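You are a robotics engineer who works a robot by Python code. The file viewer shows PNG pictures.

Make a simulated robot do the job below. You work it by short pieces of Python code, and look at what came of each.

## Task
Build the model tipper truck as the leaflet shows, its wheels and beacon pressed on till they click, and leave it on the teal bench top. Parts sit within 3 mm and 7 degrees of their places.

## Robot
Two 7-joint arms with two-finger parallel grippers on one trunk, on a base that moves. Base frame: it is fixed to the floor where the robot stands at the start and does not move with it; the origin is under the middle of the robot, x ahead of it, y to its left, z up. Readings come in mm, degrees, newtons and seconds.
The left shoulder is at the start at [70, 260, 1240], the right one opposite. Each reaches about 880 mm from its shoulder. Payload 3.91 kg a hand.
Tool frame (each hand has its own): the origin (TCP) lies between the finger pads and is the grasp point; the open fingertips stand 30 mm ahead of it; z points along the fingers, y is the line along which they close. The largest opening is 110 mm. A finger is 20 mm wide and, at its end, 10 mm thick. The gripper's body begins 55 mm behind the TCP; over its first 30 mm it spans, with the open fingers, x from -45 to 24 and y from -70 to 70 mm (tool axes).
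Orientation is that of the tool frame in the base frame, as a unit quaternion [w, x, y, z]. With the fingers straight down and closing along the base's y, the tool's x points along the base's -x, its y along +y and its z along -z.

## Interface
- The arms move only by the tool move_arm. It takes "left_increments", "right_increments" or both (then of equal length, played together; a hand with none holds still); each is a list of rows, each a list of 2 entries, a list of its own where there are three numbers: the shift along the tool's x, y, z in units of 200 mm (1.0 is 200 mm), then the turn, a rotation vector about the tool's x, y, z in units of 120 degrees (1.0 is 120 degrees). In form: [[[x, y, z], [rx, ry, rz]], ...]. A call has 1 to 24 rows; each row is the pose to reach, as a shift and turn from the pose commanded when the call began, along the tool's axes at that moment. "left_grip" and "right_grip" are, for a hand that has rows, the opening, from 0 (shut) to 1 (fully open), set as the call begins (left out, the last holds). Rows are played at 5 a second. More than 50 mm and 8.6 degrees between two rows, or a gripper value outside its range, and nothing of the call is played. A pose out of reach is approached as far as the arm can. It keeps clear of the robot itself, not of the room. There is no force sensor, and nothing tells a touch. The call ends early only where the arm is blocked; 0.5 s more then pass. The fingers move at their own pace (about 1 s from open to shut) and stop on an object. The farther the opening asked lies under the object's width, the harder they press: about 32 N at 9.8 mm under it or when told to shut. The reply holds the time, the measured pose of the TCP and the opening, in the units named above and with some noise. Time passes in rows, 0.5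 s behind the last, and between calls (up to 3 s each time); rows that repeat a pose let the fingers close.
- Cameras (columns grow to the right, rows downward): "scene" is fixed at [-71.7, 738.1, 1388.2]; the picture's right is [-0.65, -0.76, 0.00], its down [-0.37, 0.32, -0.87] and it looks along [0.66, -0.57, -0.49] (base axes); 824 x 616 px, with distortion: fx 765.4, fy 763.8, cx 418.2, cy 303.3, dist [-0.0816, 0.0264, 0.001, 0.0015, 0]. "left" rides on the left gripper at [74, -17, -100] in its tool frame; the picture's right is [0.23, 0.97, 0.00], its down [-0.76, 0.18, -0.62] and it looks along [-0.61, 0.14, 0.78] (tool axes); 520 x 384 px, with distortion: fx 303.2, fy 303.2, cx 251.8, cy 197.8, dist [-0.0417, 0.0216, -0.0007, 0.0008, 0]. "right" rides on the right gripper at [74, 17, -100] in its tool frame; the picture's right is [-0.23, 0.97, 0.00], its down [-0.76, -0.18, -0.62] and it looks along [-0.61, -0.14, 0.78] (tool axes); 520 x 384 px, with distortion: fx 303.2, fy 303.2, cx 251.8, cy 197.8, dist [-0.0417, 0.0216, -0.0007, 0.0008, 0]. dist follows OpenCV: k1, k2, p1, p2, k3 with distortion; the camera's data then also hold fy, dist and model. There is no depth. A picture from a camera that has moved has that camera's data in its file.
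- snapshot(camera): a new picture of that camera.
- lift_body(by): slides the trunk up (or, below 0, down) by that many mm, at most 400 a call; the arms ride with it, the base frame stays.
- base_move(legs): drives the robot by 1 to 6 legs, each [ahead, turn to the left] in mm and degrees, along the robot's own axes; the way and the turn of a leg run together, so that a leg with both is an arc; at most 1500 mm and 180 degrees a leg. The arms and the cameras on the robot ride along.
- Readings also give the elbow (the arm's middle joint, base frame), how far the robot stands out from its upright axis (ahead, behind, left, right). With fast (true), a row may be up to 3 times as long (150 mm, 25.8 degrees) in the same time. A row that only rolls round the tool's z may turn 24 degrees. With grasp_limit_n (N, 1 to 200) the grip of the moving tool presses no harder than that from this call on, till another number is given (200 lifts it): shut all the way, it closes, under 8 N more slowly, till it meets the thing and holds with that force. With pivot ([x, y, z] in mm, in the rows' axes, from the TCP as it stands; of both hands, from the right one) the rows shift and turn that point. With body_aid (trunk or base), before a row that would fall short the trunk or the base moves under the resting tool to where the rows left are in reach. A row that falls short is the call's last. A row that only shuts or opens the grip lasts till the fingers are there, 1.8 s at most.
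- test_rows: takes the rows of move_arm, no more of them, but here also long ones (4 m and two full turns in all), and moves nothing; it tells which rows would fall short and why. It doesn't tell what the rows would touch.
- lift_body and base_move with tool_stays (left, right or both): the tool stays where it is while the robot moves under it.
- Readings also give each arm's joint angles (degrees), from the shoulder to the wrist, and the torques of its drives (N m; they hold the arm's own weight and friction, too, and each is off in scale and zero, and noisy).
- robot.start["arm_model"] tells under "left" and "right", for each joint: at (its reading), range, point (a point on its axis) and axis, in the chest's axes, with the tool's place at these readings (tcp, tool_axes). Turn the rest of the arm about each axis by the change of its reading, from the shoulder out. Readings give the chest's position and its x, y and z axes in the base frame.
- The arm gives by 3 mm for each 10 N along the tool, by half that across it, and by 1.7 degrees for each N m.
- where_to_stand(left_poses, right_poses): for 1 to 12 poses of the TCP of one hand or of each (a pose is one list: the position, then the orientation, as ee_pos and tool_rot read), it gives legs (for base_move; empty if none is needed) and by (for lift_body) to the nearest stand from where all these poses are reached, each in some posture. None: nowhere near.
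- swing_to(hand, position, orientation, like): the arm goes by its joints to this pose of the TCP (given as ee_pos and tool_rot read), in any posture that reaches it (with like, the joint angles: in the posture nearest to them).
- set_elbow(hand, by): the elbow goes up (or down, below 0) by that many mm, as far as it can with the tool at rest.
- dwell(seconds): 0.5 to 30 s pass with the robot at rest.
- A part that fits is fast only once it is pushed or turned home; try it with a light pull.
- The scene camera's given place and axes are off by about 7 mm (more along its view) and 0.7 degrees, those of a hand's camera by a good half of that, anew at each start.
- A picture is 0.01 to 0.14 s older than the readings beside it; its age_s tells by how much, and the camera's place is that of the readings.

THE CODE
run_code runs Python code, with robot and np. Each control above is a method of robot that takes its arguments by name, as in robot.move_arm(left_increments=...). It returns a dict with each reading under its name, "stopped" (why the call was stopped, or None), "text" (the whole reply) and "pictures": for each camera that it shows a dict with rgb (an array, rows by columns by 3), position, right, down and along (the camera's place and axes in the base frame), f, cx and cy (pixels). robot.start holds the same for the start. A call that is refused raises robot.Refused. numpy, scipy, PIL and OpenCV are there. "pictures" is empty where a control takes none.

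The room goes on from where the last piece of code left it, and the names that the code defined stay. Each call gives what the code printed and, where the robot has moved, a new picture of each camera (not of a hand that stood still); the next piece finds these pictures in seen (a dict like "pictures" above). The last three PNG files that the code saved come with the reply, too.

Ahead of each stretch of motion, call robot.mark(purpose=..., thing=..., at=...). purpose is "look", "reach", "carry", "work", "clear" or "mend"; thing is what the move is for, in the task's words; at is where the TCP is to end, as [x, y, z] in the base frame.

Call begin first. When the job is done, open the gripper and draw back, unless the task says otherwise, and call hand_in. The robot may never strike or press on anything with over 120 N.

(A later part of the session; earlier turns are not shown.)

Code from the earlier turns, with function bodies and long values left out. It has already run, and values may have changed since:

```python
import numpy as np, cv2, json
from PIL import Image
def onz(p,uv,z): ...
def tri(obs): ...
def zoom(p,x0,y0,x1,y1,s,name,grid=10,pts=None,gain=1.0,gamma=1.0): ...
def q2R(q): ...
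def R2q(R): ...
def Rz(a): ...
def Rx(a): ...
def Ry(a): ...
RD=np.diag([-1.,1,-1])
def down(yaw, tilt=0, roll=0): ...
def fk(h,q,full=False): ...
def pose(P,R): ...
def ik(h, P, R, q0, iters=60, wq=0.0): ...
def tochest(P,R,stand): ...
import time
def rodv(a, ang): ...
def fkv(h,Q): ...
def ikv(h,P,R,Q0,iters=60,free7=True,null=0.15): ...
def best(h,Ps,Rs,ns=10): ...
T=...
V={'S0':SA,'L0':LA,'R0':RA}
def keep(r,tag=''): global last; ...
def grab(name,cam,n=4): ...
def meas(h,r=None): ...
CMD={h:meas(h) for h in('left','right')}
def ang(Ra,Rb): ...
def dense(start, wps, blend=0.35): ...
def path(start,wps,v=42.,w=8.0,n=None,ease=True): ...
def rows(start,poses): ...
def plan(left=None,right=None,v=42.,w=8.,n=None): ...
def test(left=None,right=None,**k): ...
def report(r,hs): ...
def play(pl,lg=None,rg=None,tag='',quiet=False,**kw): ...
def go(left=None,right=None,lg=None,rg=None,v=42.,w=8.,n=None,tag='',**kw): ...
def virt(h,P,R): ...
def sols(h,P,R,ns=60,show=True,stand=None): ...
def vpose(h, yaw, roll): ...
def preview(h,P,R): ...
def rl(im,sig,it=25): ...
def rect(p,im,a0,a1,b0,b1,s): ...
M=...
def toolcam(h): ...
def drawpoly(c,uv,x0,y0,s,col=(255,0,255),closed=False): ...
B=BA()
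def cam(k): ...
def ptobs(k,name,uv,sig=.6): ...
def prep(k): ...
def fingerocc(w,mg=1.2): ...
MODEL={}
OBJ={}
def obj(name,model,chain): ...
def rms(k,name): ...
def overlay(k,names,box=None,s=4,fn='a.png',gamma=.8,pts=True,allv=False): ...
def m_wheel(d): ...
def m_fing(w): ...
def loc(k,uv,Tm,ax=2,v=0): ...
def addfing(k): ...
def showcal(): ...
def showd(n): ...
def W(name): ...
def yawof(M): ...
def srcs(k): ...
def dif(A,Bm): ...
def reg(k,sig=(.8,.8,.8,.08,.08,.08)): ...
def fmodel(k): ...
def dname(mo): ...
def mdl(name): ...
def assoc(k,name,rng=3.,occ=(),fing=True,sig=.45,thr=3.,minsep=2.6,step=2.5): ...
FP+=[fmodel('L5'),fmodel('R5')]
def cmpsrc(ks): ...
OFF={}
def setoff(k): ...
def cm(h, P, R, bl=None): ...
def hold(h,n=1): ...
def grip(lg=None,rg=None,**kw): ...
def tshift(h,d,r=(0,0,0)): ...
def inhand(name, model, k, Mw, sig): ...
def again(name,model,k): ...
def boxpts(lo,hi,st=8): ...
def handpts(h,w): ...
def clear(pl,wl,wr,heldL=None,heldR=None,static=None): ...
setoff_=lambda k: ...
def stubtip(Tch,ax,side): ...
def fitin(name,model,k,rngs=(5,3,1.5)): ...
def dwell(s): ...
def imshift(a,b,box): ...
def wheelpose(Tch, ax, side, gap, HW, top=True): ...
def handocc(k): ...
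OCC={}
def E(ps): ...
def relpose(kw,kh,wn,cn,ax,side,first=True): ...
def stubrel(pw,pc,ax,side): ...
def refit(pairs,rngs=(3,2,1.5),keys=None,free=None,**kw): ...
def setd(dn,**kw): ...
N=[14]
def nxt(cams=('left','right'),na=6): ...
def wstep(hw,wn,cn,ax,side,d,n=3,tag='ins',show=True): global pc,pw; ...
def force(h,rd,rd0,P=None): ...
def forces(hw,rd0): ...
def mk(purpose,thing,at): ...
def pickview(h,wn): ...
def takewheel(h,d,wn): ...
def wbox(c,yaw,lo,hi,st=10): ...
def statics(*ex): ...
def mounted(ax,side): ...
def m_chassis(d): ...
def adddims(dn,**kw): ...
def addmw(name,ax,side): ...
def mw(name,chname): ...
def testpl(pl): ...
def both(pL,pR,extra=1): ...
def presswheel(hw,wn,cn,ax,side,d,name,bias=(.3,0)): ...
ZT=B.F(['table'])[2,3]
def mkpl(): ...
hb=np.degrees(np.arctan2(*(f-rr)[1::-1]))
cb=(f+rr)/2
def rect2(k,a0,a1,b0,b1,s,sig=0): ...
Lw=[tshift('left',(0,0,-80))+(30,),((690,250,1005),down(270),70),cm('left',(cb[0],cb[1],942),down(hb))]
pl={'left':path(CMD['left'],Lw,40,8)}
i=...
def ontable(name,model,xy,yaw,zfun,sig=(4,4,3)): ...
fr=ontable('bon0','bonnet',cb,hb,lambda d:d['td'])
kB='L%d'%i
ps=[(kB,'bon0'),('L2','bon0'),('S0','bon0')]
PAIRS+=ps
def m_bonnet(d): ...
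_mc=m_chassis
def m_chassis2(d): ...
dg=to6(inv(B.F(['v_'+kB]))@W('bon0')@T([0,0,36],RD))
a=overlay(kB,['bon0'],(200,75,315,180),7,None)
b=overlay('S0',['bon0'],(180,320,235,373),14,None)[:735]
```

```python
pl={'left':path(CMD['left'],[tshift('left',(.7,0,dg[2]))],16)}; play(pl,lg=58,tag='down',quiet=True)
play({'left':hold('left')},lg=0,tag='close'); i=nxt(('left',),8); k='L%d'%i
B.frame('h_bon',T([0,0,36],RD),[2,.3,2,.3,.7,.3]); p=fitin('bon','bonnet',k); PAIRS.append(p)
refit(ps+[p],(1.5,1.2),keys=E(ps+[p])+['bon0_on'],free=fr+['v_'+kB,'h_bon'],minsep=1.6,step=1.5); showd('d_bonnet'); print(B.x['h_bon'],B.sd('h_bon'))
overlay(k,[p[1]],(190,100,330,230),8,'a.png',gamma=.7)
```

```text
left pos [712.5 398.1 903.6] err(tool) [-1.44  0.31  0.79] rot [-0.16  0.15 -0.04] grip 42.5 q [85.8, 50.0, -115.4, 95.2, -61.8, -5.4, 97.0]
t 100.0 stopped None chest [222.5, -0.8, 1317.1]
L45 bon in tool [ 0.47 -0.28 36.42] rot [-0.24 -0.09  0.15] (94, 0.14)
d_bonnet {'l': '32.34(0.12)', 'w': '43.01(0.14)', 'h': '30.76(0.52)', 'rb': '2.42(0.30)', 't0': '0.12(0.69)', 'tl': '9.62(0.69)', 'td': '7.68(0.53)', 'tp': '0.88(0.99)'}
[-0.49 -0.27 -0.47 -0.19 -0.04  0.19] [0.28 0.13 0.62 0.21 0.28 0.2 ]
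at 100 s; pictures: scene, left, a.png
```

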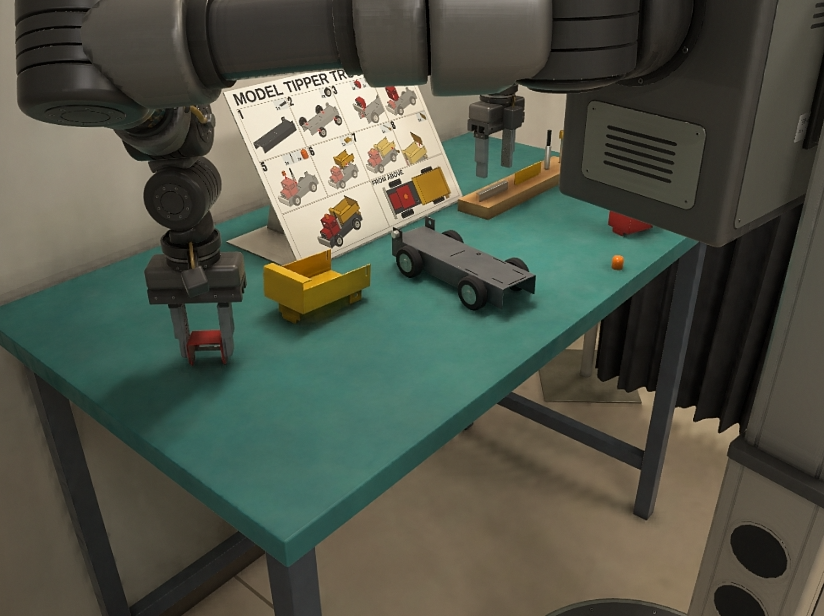

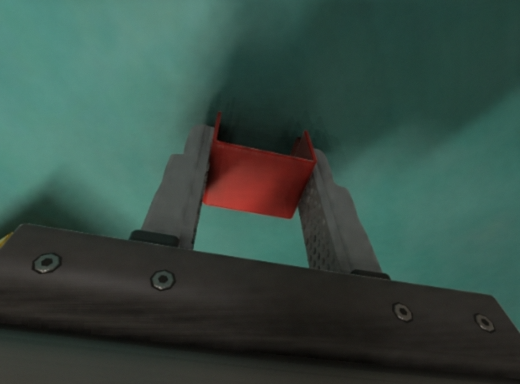

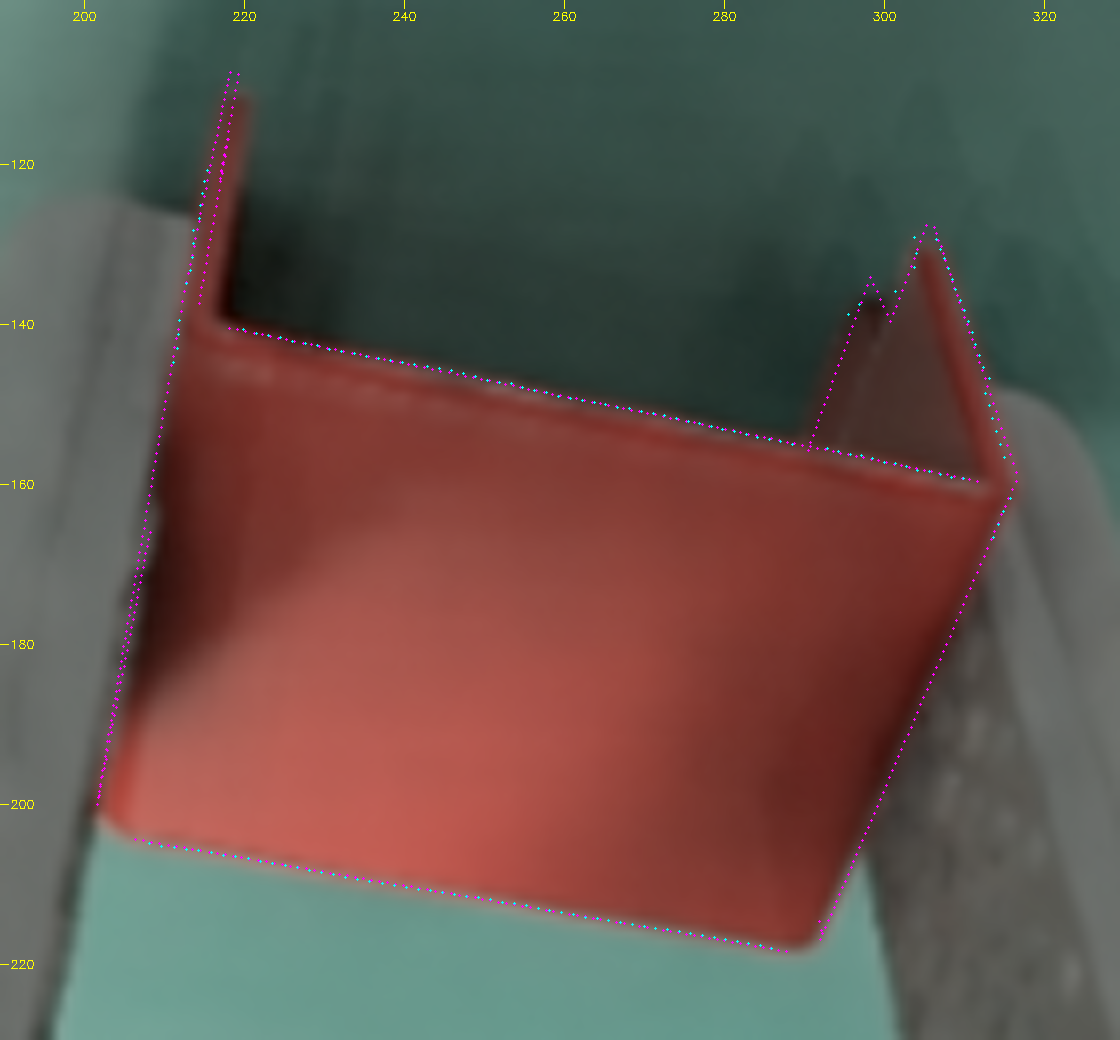

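```python
WH=['FR','RR','RL','FL']
def truckocc(ch): return [mw(w,ch) for w in WH]
p=('S44','ch2'); OCC[p]=truckocc('ch2'); pp=[p]+[('S44',w) for w in OCC[p][:2]]
refit(pp,(3,1.5),keys=E(pp),free=['ch2']); print(B.x['ch2'],rms(*p))
Tt=W('ch2'); HB=B.F(['h_bon']); OFF['left']=np.array([1.5,0,.3,0,.1,0])
def place(Tt,loc6,H): Mx=Tt@T(loc6,np.eye(3))@inv(H); return Mx[:3,3],Mx[:3,:3]
Pa,Ra=place(Tt,[-23.6,0,45],HB); Pb,Rb=place(Tt,[-23.6,0,14],HB); print(Pb); P0,R0_=CMD['left']
Lw=[(P0+[0,0,95],R0_,35),((610,200,1005),down(240),60),cm('left',Pa,Ra,18),cm('left',Pb,Rb)]
pl={'left':path(CMD['left'],Lw,34,8)}; pl['left']+=[pl['left'][-1]]; clear(pl,43,68,ap(HB,boxpts([-16,-21,-8],[16,21,31],5)),None,statics('bonnet'))
if testpl(pl):
    mk('carry','bonnet to its slots in the chassis',place(Tt,[-23.6,0,0],HB)[0]); play(pl,tag='bonnetOver'); i=nxt(('left','scene'),8); k='L%d'%i
    again('bon','bonnet',k); overlay(k,['bon@'+k,'ch2'],(120,0,400,260),5,'a.png',pts=False)
```

```text
[ 0.23 -0.58  0.16  0.01 -0.1  -0.07] (151, 0.31)
[567.07   0.01 956.33]
LR gap / height L / height R / static L,R
[[517 517 513 500 491 482 474 459 435 411 388 367 347 329 314 301 283 263 247 235 223 223 223]
 [ 18  51  84  95  96  96  97  97  98  98  99  99  98  97  96  93  91  89  86  84  66  51  51]
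 [ 75  75  75  75  75  75  75  75  75  75  75  75  75  75  75  75  75  75  75  75  75  75  75]
 [ 68  91 103  90  74  62  51  35  30  38  44  54  64  75  85  65  47  39  37  35  21   6   6]
 [ 19  19  19  19  19  19  19  19  19  19  19  19  19  19  19  19  19  19  19  19  19  19  19]]
23 rows: every row is in reach
left pos [567.4  -1.  955.4] err(tool) [1.83 1.01 0.64] rot [-0.25  0.01  0.07] grip 42.5 q [91.1, -5.8, -112.9, 115.4, -68.3, -9.2, 29.3]
t 104.9 stopped None chest [222.2, 0.9, 1316.1]
at 105 s; pictures: scene, left, a.png
```

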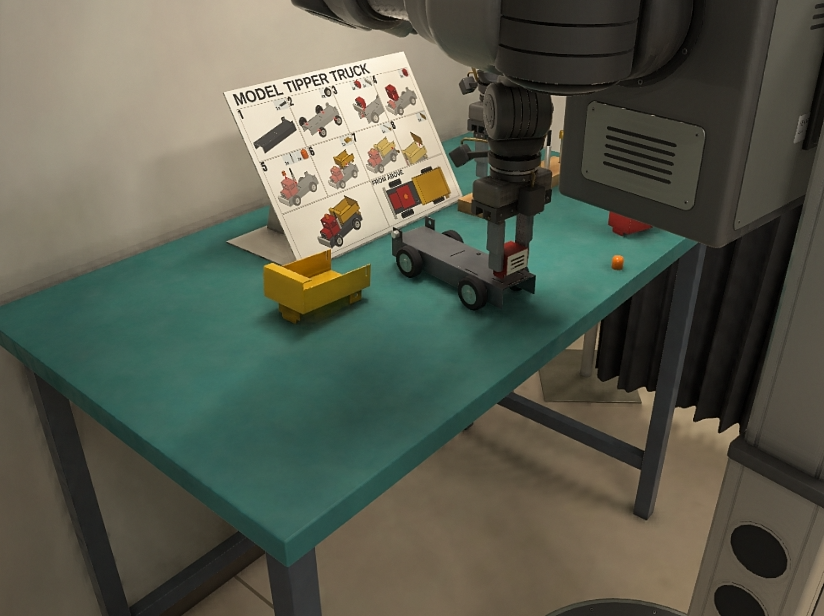

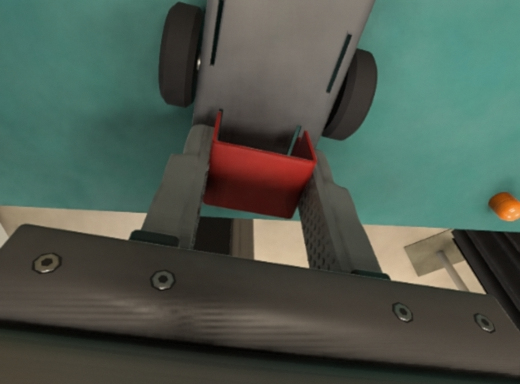

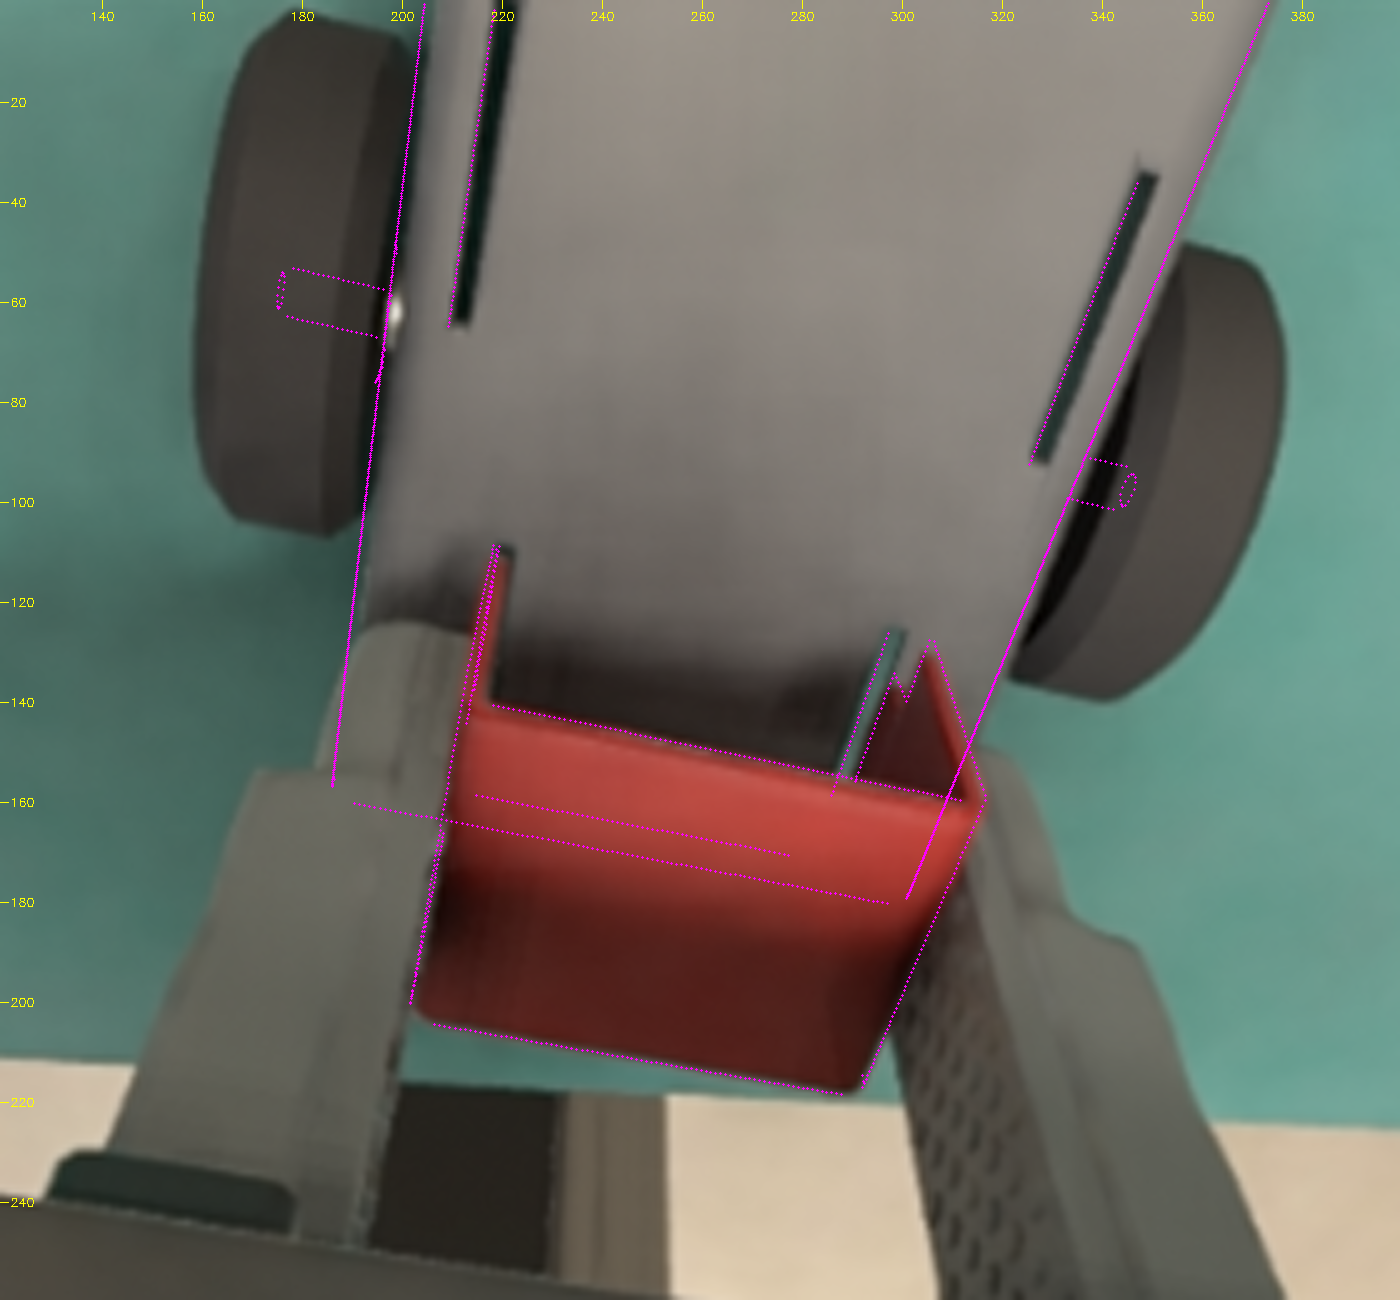

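```python
def m_chassis3(d):
    m=m_chassis2(d); m.L=[l for l in m.L if l[2]!='r']
    def slot(a,b):
        a,b=np.array(a,float),np.array(b,float); u=(b-a)/np.linalg.norm(b-a); n=np.array([-u[1],u[0],0])
        m.line(a+u*2.2,b-u*2.2,'r',.7); m.line(a-n*1.5,a+n*1.5,'e',1.5); m.line(b-n*1.5,b+n*1.5,'e',1.5)
    for s in(1,-1): slot((-d['n0'],s*d['ny'],0),(-d['n1'],s*d['ny'],0)); slot((-d['c0'],s*d['cy'],0),(-d['c1'],s*d['cy'],0))
    slot((-d['bx'],d['bh'],0),(-d['bx'],-d['bh'],0)); slot((-d['tx'],d['th'],0),(-d['tx'],-d['th'],0))
    return m
MODEL['chassis']=m_chassis3; setd('d_chassis',n0=(13.5,.7),n1=(33.7,.7),c0=(54,.7),c1=(80.2,.7),bh=(18.5,.7),th=(15.2,.7))
def m_wheel2(d):
    m=m_wheel(d); m.cyl((0,0,d['c']),(0,0,d['t']-d['c']),2,d['R'],w=.6,solid=False); return m
MODEL['wheel']=m_wheel2
def partfit(k,part,model,extra_occ=(),truck='ch2',freeh=True,rngs=(5,3,1.5),freet=False,kw={}):
    pp=again(part,model,k); pt=(k,truck); ws=truckocc(truck); OCC[pt]=[pp[1]]+ws+list(extra_occ); pws=[(k,w) for w in ws]
    for q in pws: OCC[q]=[pp[1],truck]+list(extra_occ)
    if freeh: refit([pp],(2,1.5),keys=E([pp]),free=['h_'+part],**kw)
    refit([pt]+pws,rngs,keys=E([pt]+pws),free=['v_'+k]+([truck] if freet else []))
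    return pp,pt,pws
def relrep(pp,truck,goal):
    Mx=inv(W(truck))@W(pp[1]); e=to6(inv(T(goal,np.eye(3)))@Mx); print(pp[0],'part - goal (truck axes)',e,'tool move',B.F(['v_'+pp[0]])[:3,:3].T@(W(truck)[:3,:3]@-e[:3]),rms(*pp),rms(pp[0],truck)); return e
pp,pt,pws=partfit(k,'bon','bonnet',kw=dict(minsep=1.6)); PAIRS+=[pt]+pws+[('S44','ch2')]
t0=time.time(); refit([p for p in PAIRS if OBJ[p[1]][0]!='bonnet']+FP,(1.5,)); print(time.time()-t0); showcal(); showd('d_chassis'); showd('d_wheel')
dc=B.d('d_chassis'); gb=[-(dc['n0']+dc['n1'])/2,0,0]; print(gb); e=relrep(pp,'ch2',gb); print([B.x['mw_'+w] for w in WH])
overlay(k,[pp[1],'ch2']+truckocc('ch2')[::3],(150,0,390,230),6,'a.png')
```

```text
12.969977855682373
m_left [-2.97 -1.22  1.01 -0.17  0.34 -0.09] [0.14 0.23 0.26 0.06 0.05 0.03]
m_right [-0.24 -1.21  7.67 -0.24  0.01 -0.04] [0.13 0.22 0.25 0.05 0.05 0.03]
m_scene [  6.93  -3.45 -10.99   0.33   0.35   0.36] [1.06 0.99 1.19 0.05 0.05 0.05]
table [ 0.    0.   -2.72 -0.01 -0.01  0.  ] [0.   0.   0.39 0.02 0.03 0.  ]
d_chassis {'L': '239.91(0.23)', 'W': '69.96(0.11)', 'H': '31.76(0.06)', 'rb': '2.92(0.13)', 'lw': '22.06(0.05)', 'lh': '17.94(0.05)', 'af': '48.10(0.20)', 'ar': '185.89(0.24)', 'az': '20.92(0.08)', 'sr': '2.48(0.07)', 'kt': '2.30(0.20)', 'kr': '6.90(0.06)', 'n0': '13.50(0.70)', 'n1': '33.47(0.19)', 'ny': '21.07(0.09)', 'c0': '53.54(0.17)', 'c1': '80.18(0.15)', 'cy': '29.11(0.05)', 'bx': '4.11(0.08)', 'bh': '18.52(0.26)', 'tx': '126.17(0.15)', 'th': '15.34(0.05)', 'hx': '226.02(0.22)', 'hz': '9.97(0.07)', 'hr': '3.52(0.04)', 'ul': '7.14(0.30)', 'ur': '5.77(0.07)'}
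d_wheel {'R': '24.84(0.04)', 'c': '1.90(0.06)', 'hz': '14.55(0.05)', 'hr': '14.82(0.02)', 'cz': '14.46(0.06)', 'cr': '5.53(0.02)'}
[np.float64(-23.48533204390192), 0, 0]
L46 part - goal (truck axes) [ 0.64 -1.03 14.07  0.15  0.24 -0.41] tool move [ 0.62  0.9  14.08] (104, 0.14) (238, 0.22)
[array([-0.2 , -0.37,  0.52,  0.1 , -0.49,  0.  ]), array([ 0.05, -0.25,  0.49, -0.03,  0.04,  0.  ]), array([0., 0., 0., 0., 0., 0.]), array([-0.03, -0.01,  0.33, -0.09,  0.03,  0.  ])]
at 105 s; pictures: a.png
```

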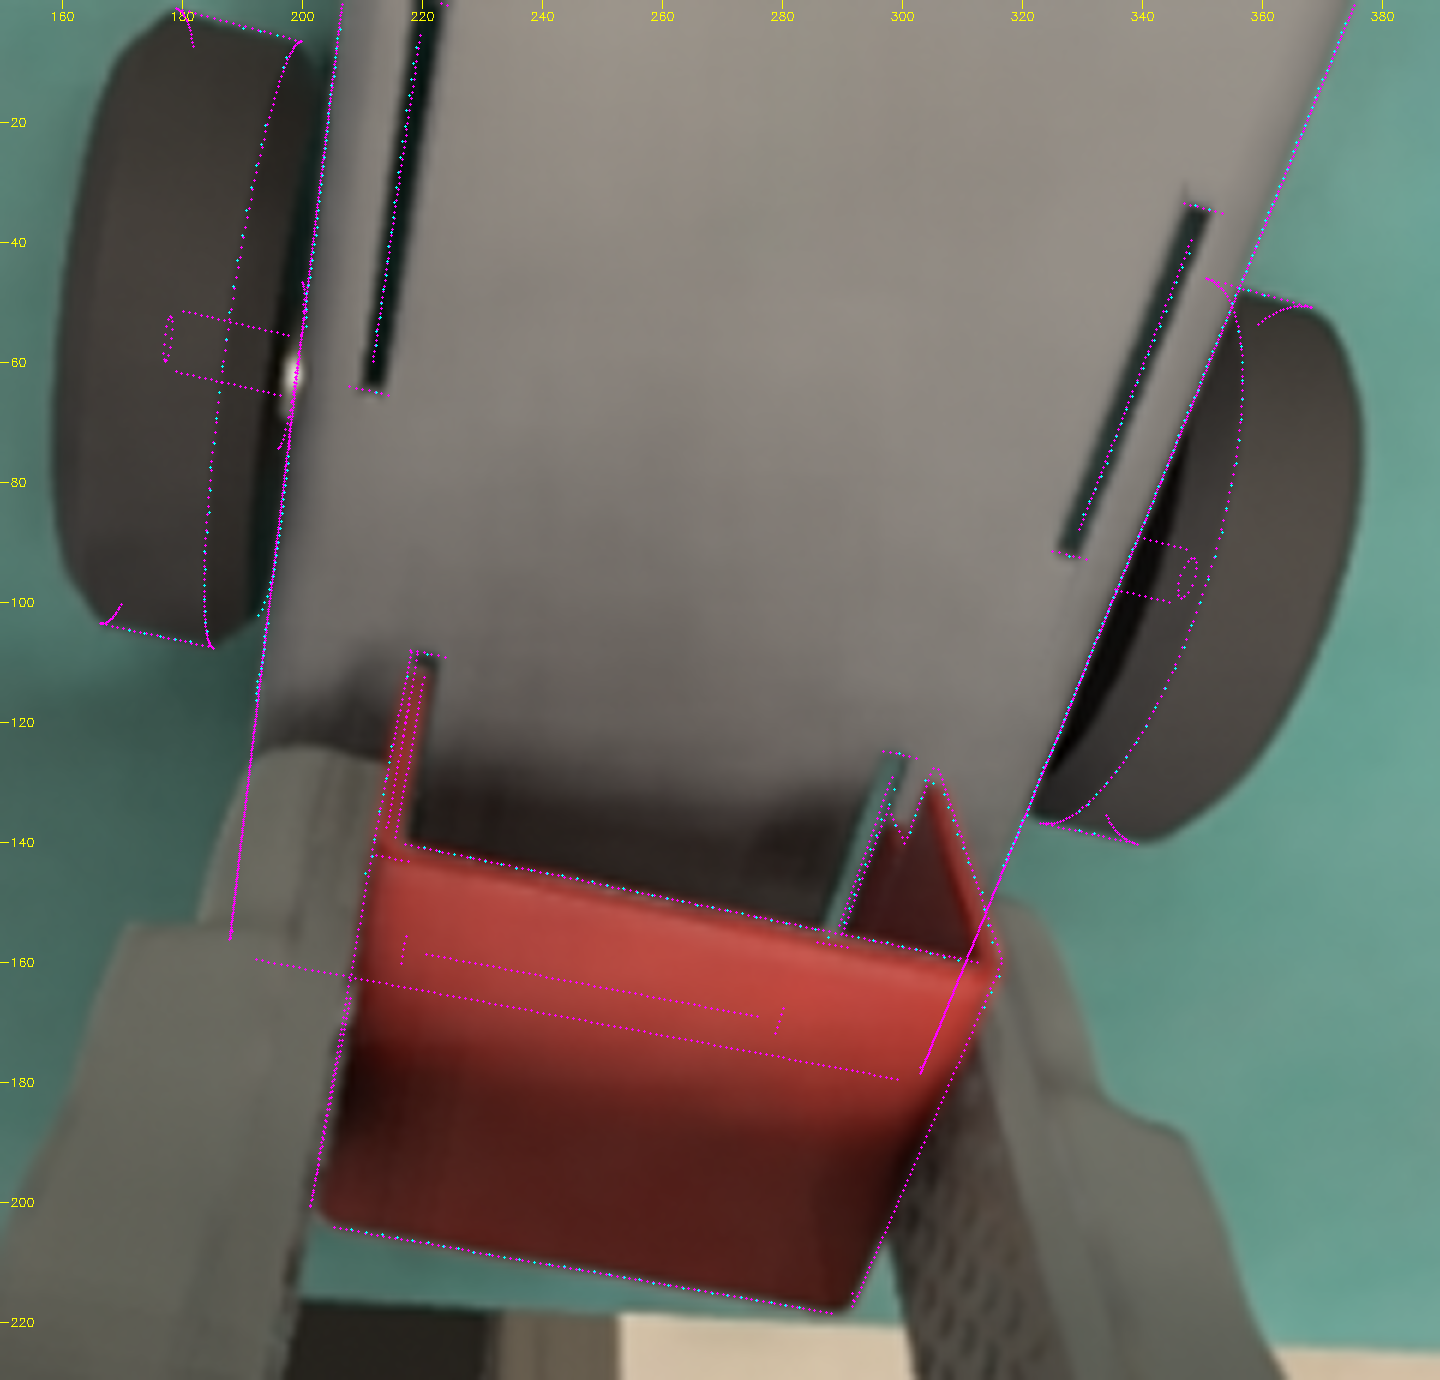

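```python
def tstep(h,dw,rot=(0,0,0),n=2,truck='ch2',tag='fine',pivot=None):
    # shift given in truck axes
    Rt=W(truck)[:3,:3]; P,R=CMD[h]; dR=rv(Rt@np.array(rot,float)); Pn=P+Rt@np.array(dw,float)
    if pivot is not None: Pn=Pn+(dR-np.eye(3))@(P-pivot)
    return play({h:path(CMD[h],[(Pn,dR@R)],n=n,ease=False)},tag=tag,quiet=True)
def look(h,part,model,goal,extra=(),box=(150,0,390,230),s=5,truck='ch2',freet=False,freeh=True,kw=dict(minsep=1.6),cams=None):
    global pp,pt,pws
    i=nxt(cams or (h,),8); k=h[0].upper()+str(i); pp,pt,pws=partfit(k,part,model,extra,truck,freeh=freeh,freet=freet,kw=kw); e=relrep(pp,truck,goal)
    A,C,F,Cm=srcs(k); print('  read-cmd',dif(Cm,A)[:3],'cam-cmd',dif(Cm,C)[:3],'fit-cmd',dif(Cm,B.F(['v_'+k]))[:3],'grip',last[h+'_grip_width'])
    if box: overlay(k,[pp[1],truck],box,s,'a.png')
    return e
mk('work','seat the bonnet tabs in their slots',place(W('ch2'),gb,HB)[0])
tstep('left',(-.4,.8,-5.2),(0,0,.2)); e=look('left','bon','bonnet',gb,box=(190,90,330,180),s=10)
```

```text
L47 part - goal (truck axes) [-0.51 -0.34  8.58  0.36  0.18 -0.41] tool move [-0.52  0.27  8.58] (105, 0.15) (228, 0.2)
  read-cmd [ 1.72 -0.91  0.47] cam-cmd [1.61 1.13 1.36] fit-cmd [ 1.73  0.42 -0.24] grip 42.5
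at 106 s; pictures: scene, left, a.png
```

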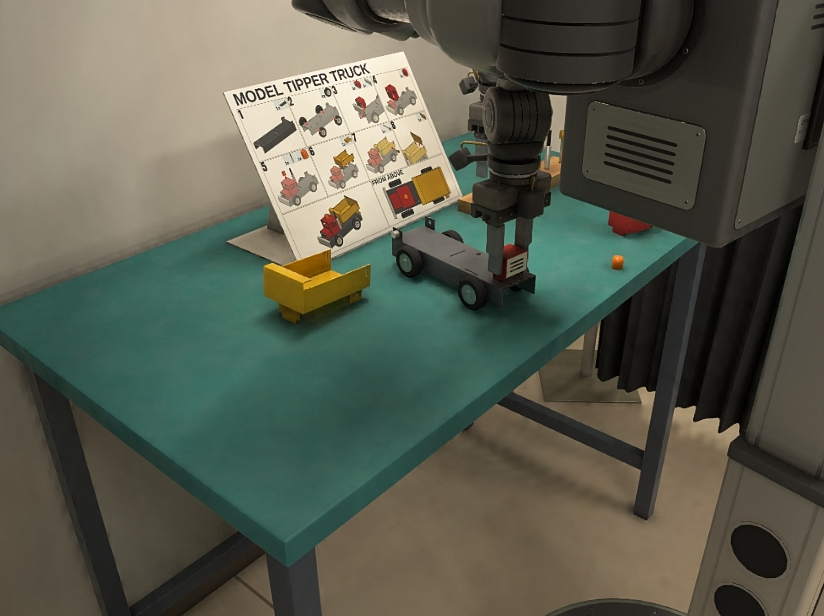

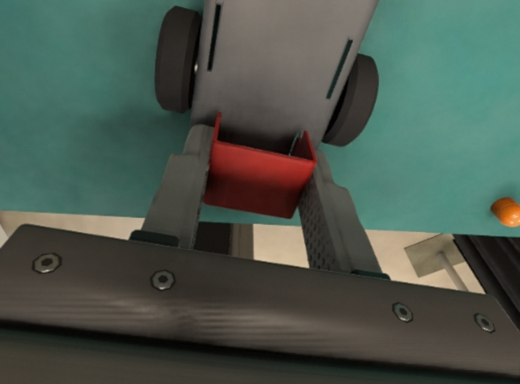

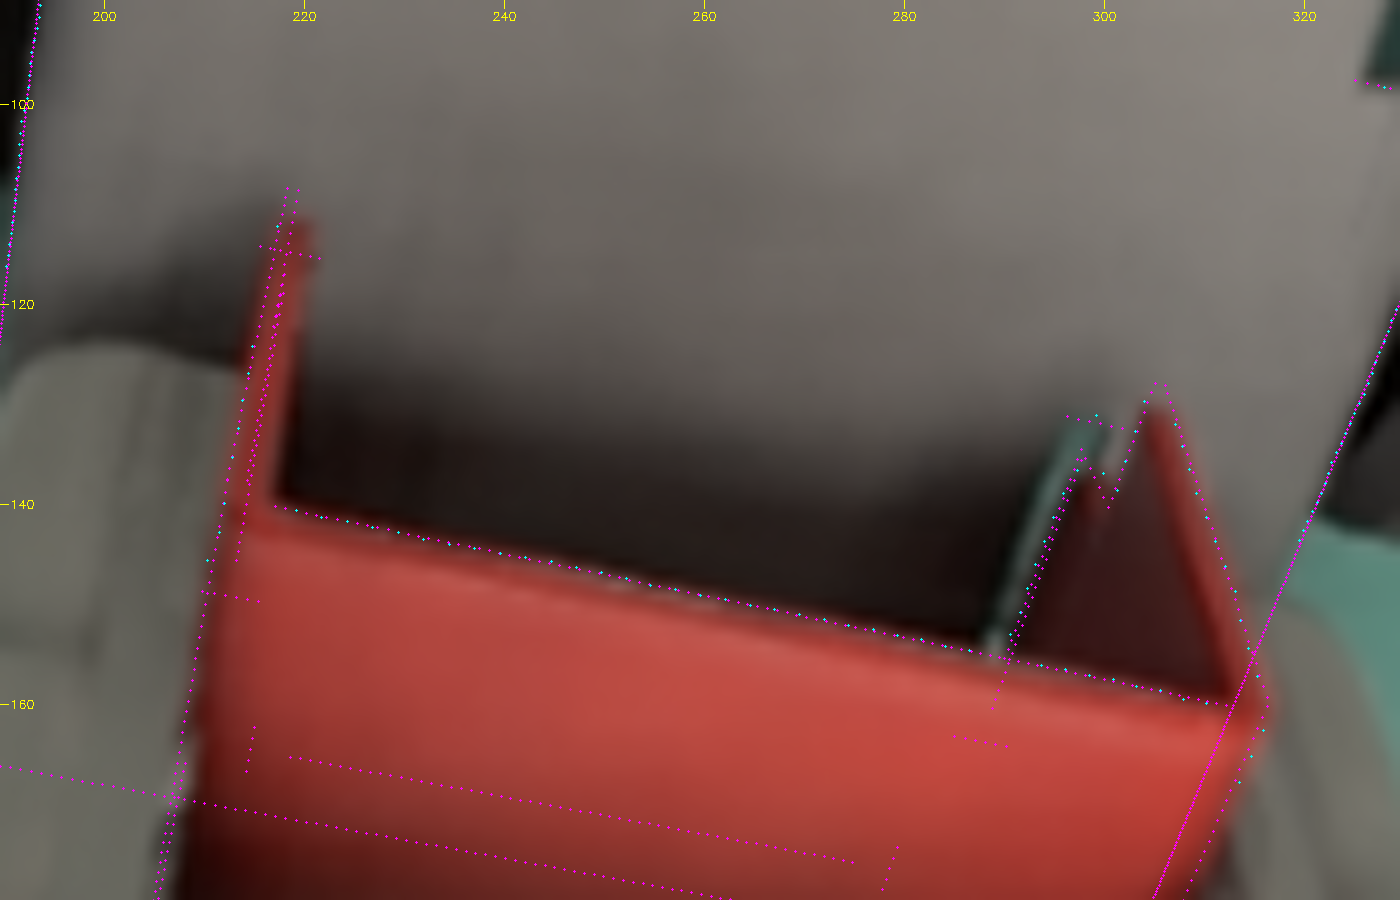

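```python
def fz(h,rd0,dz=40): print('  F(truck axes)',W('ch2')[:3,:3].T@force(h,last,rd0,meas(h)[0]+CMD[h][1][:,2]*dz))
rd0=dict(last); tstep('left',(.1,.1,-5),n=3); e=look('left','bon','bonnet',gb,box=(190,90,330,180),s=8); fz('left',rd0)
```

```text
L48 part - goal (truck axes) [-0.23  0.1   4.67  0.14  0.13 -0.27] tool move [-0.23 -0.13  4.67] (106, 0.15) (231, 0.2)
  read-cmd [1.4  0.7  0.77] cam-cmd [ 0.2  -0.01  1.15] fit-cmd [ 1.61 -0.07  0.92] grip 42.5
  F(truck axes) [ 0.91  1.88 -3.75]
at 107 s; pictures: scene, left, a.png
```

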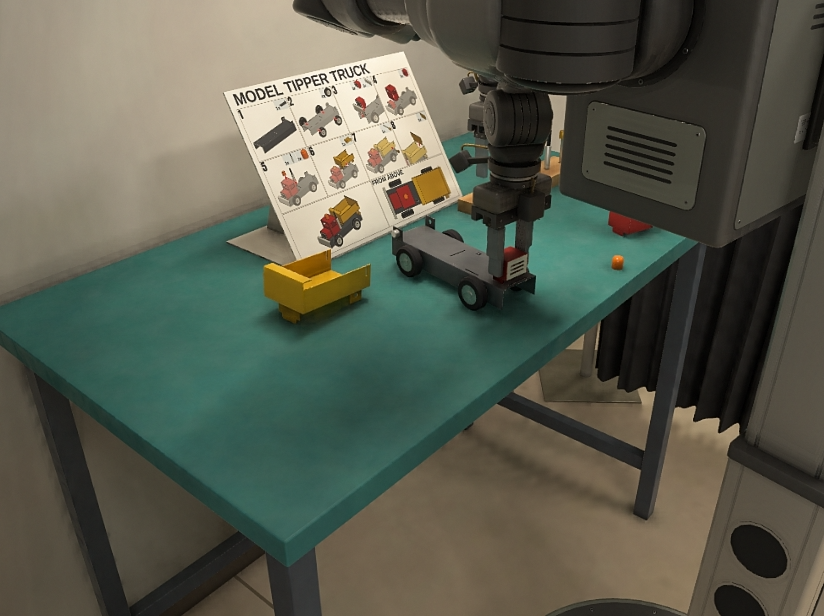

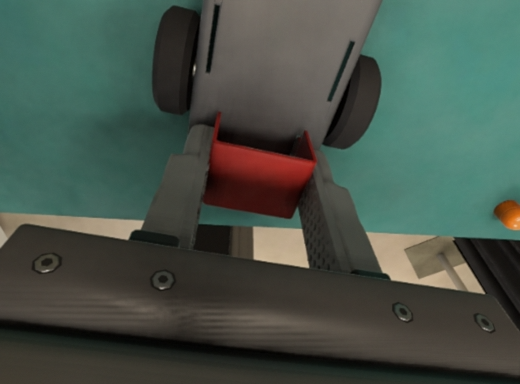

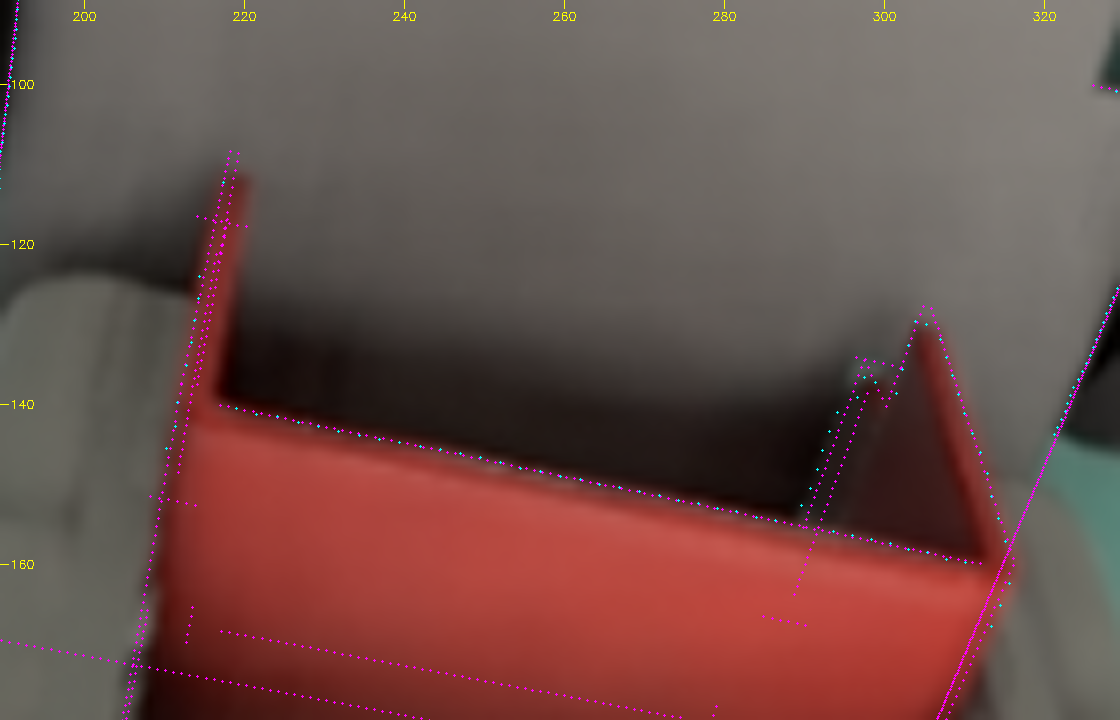

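```python
tstep('left',(-.6,-.1,-3),n=3); e=look('left','bon','bonnet',gb,box=(190,90,330,180),s=8,cams=('left','scene')); fz('left',rd0)
print('rear of truck shift px',imshift('S46','S%d'%N[0],(385,222,430,282)))
zoom(V['S%d'%N[0]],450,225,550,315,10,'b.png',10,gamma=.7)
```

```text
L49 part - goal (truck axes) [-0.58  0.15  0.7   0.4   0.06 -0.34] tool move [-0.58 -0.15  0.7 ] (101, 0.15) (229, 0.3)
  read-cmd [ 0.49 -2.1  -1.03] cam-cmd [ 1.25 -0.35  0.14] fit-cmd [ 1.4  -0.05 -0.04] grip 42.5
  F(truck axes) [0.21 0.37 0.1 ]
rear of truck shift px [0.19 0.05]
at 108 s; pictures: scene, left, a.png, b.png
```

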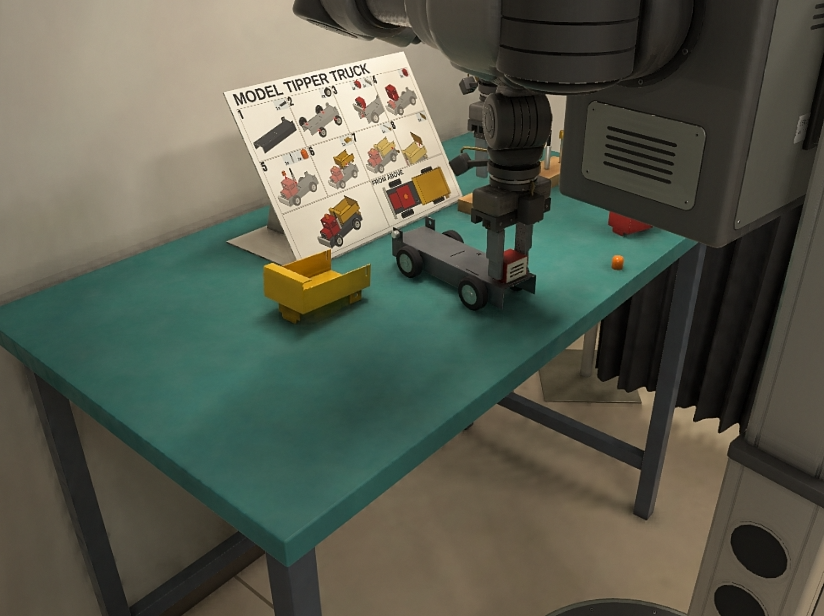

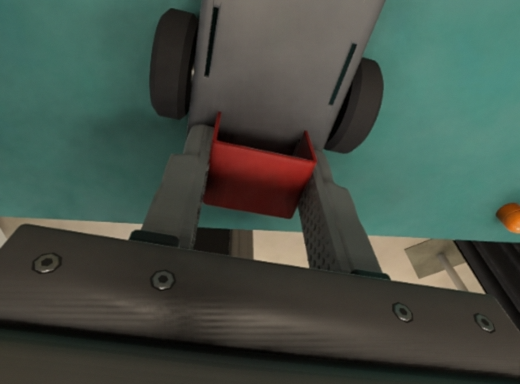

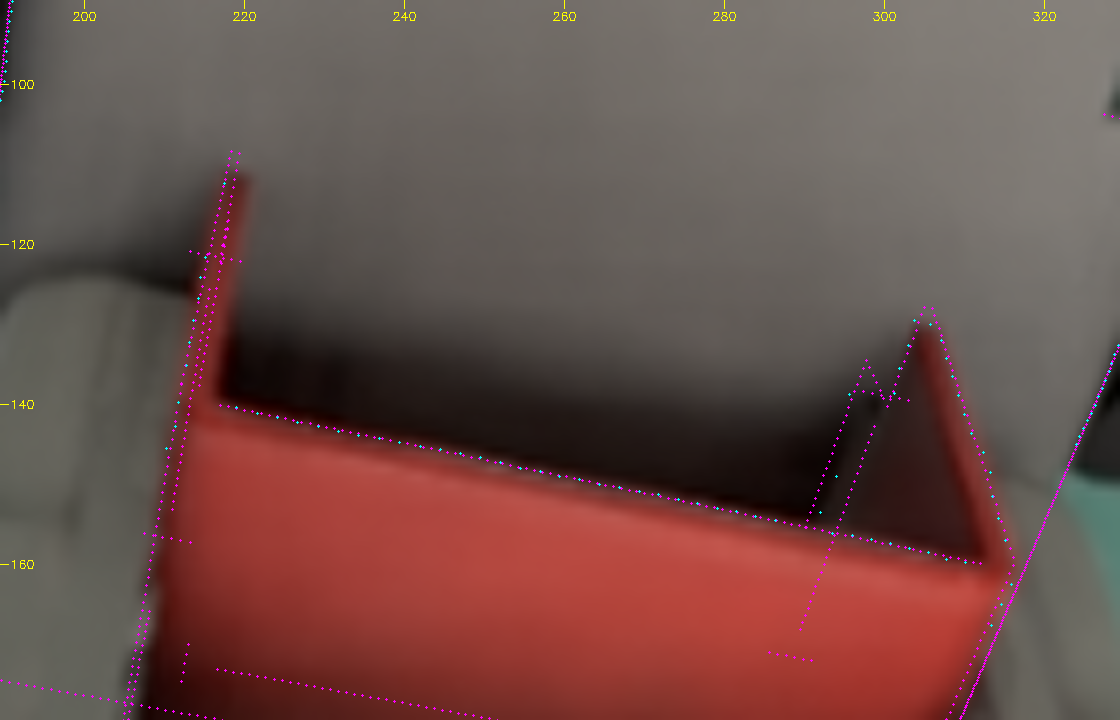

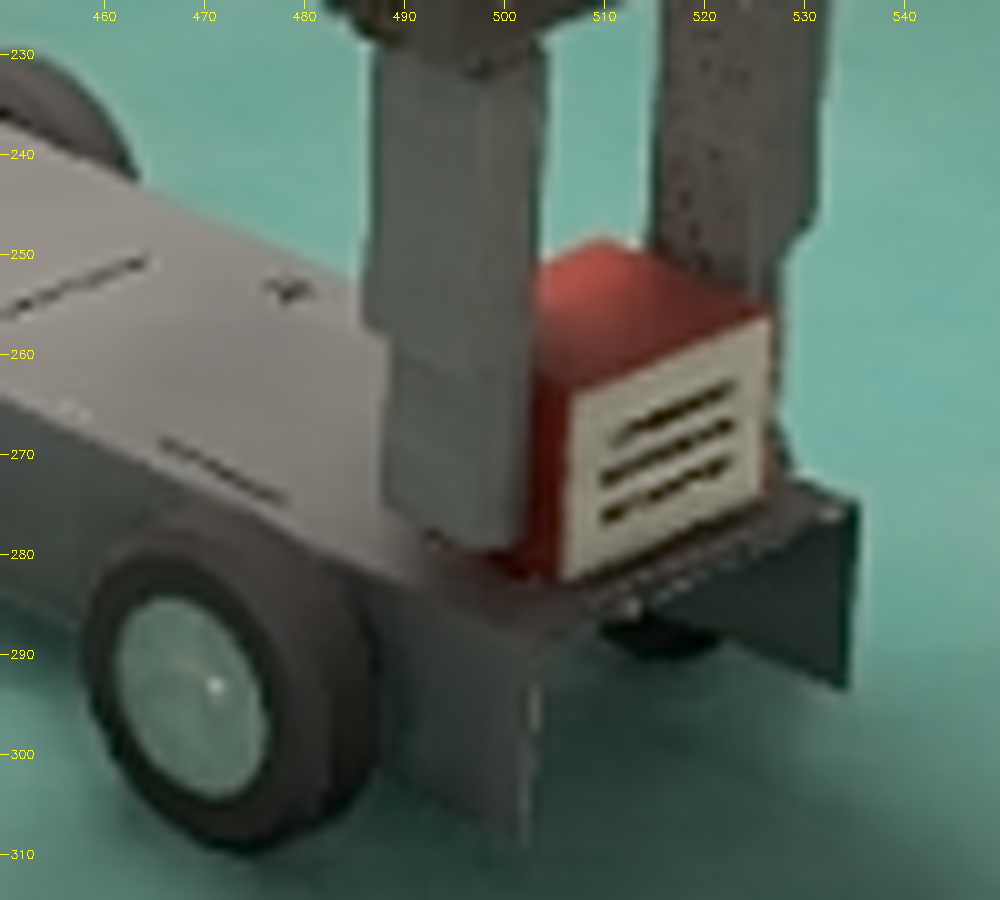

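```python
tstep('left',(0,0,-2),n=2); e=look('left','bon','bonnet',gb,box=None); fz('left',rd0)
```

```text
L50 part - goal (truck axes) [-0.52 -0.17 -0.52  0.4   0.13 -0.31] tool move [-0.52  0.17 -0.52] (100, 0.16) (226, 0.31)
  read-cmd [0.79 0.2  1.07] cam-cmd [0.3  1.37 1.63] fit-cmd [1.29 0.26 0.72] grip 42.5
  F(truck axes) [0.77 0.   1.24]
at 108 s; pictures: scene
```

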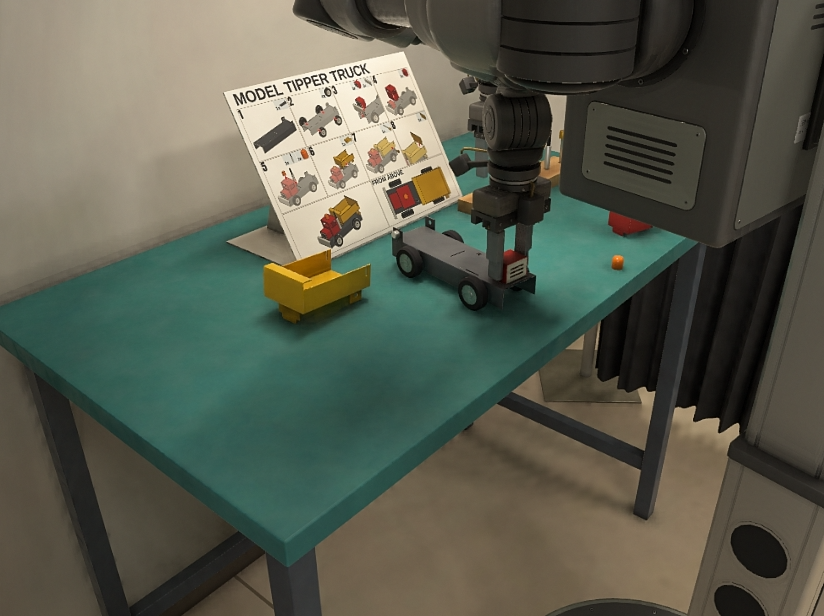

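```python
kS=pp[0]; mk('clear','bonnet',meas('left')[0]+[0,0,55]); play({'left':hold('left')},lg=62,tag='open',quiet=True); i=nxt(('left','scene'),8); k='L%d'%i
B.frame('o_bon',inv(W('ch2'))@W(pp[1]),[1,1,2,1,1,1]); obj('bon','bonnet',['ch2','o_bon']); ws=truckocc('ch2'); pt=(k,'ch2'); OCC[pt]=['bon']+ws; pws=[(k,w) for w in ws]
for q in pws: OCC[q]=['bon','ch2']
qq=[pt,(k,'bon')]+pws; refit(qq,(3,1.5),keys=E(qq),free=['v_'+k,'o_bon']); print('bonnet on truck',to6(B.F(['o_bon'])),rms(k,'bon'))
overlay(k,['bon'],(180,90,340,230),7,'a.png',pts=False)
c43=cam('R43'); rk={n:onz(c43,uv,ZT+24) for n,uv in dict(FL=(139.5,58),NL=(186.5,164.3)).items()}; print(rk,B.x['p_blkFL'],B.x['p_blkNL'],B.x['p_blkNR'])
for n,o in dict(nl=dict(R43=(185,127),S0=(479.2,194.3),L2=(54,107.3)),fl=dict(R43=(180.5,114.5),S0=(475.7,192.3),L2=(53.5,113.3),R4=(18,157)),nr=dict(R43=(349,89),S0=(507.3,182.3),R1=(371,246)),fr=dict(R43=(348,75),S0=(504,180.5))).items(): print(n,tri([(cam(a),b) for a,b in o.items()]))
a=zoom(V['R4'],0,100,60,180,9,None,10); b=zoom(V['L2'],20,80,80,160,9,None,10); c=zoom(V['S0'],465,150,525,230,9,None,10); Image.fromarray(np.hstack([a,b,c])).save('b.png')
```

```text
bonnet on truck [-24.84  -0.75  -0.62  -0.4    0.59  -0.62] (116, 0.17)
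{'FL': array([ 876.26, -201.47,  884.31]), 'NL': array([ 807.55, -211.87,  884.31])} [ 877.22 -201.43  883.05] [ 807.15 -211.3   884.02] [ 857.06 -546.58  883.36]
nl (array([ 839.91, -220.01,  896.82]), [0.48, 0.74, 0.91])
fl (array([ 848.2 , -219.67,  898.54]), [0.5, 0.68, 0.61, 1.38])
nr (array([ 853.21, -310.93,  895.48]), [1.09, 0.39, 1.08])
fr (array([ 861.49, -310.11,  897.36]), [0.13, 0.13])
at 109 s; pictures: scene, left, a.png, b.png
```

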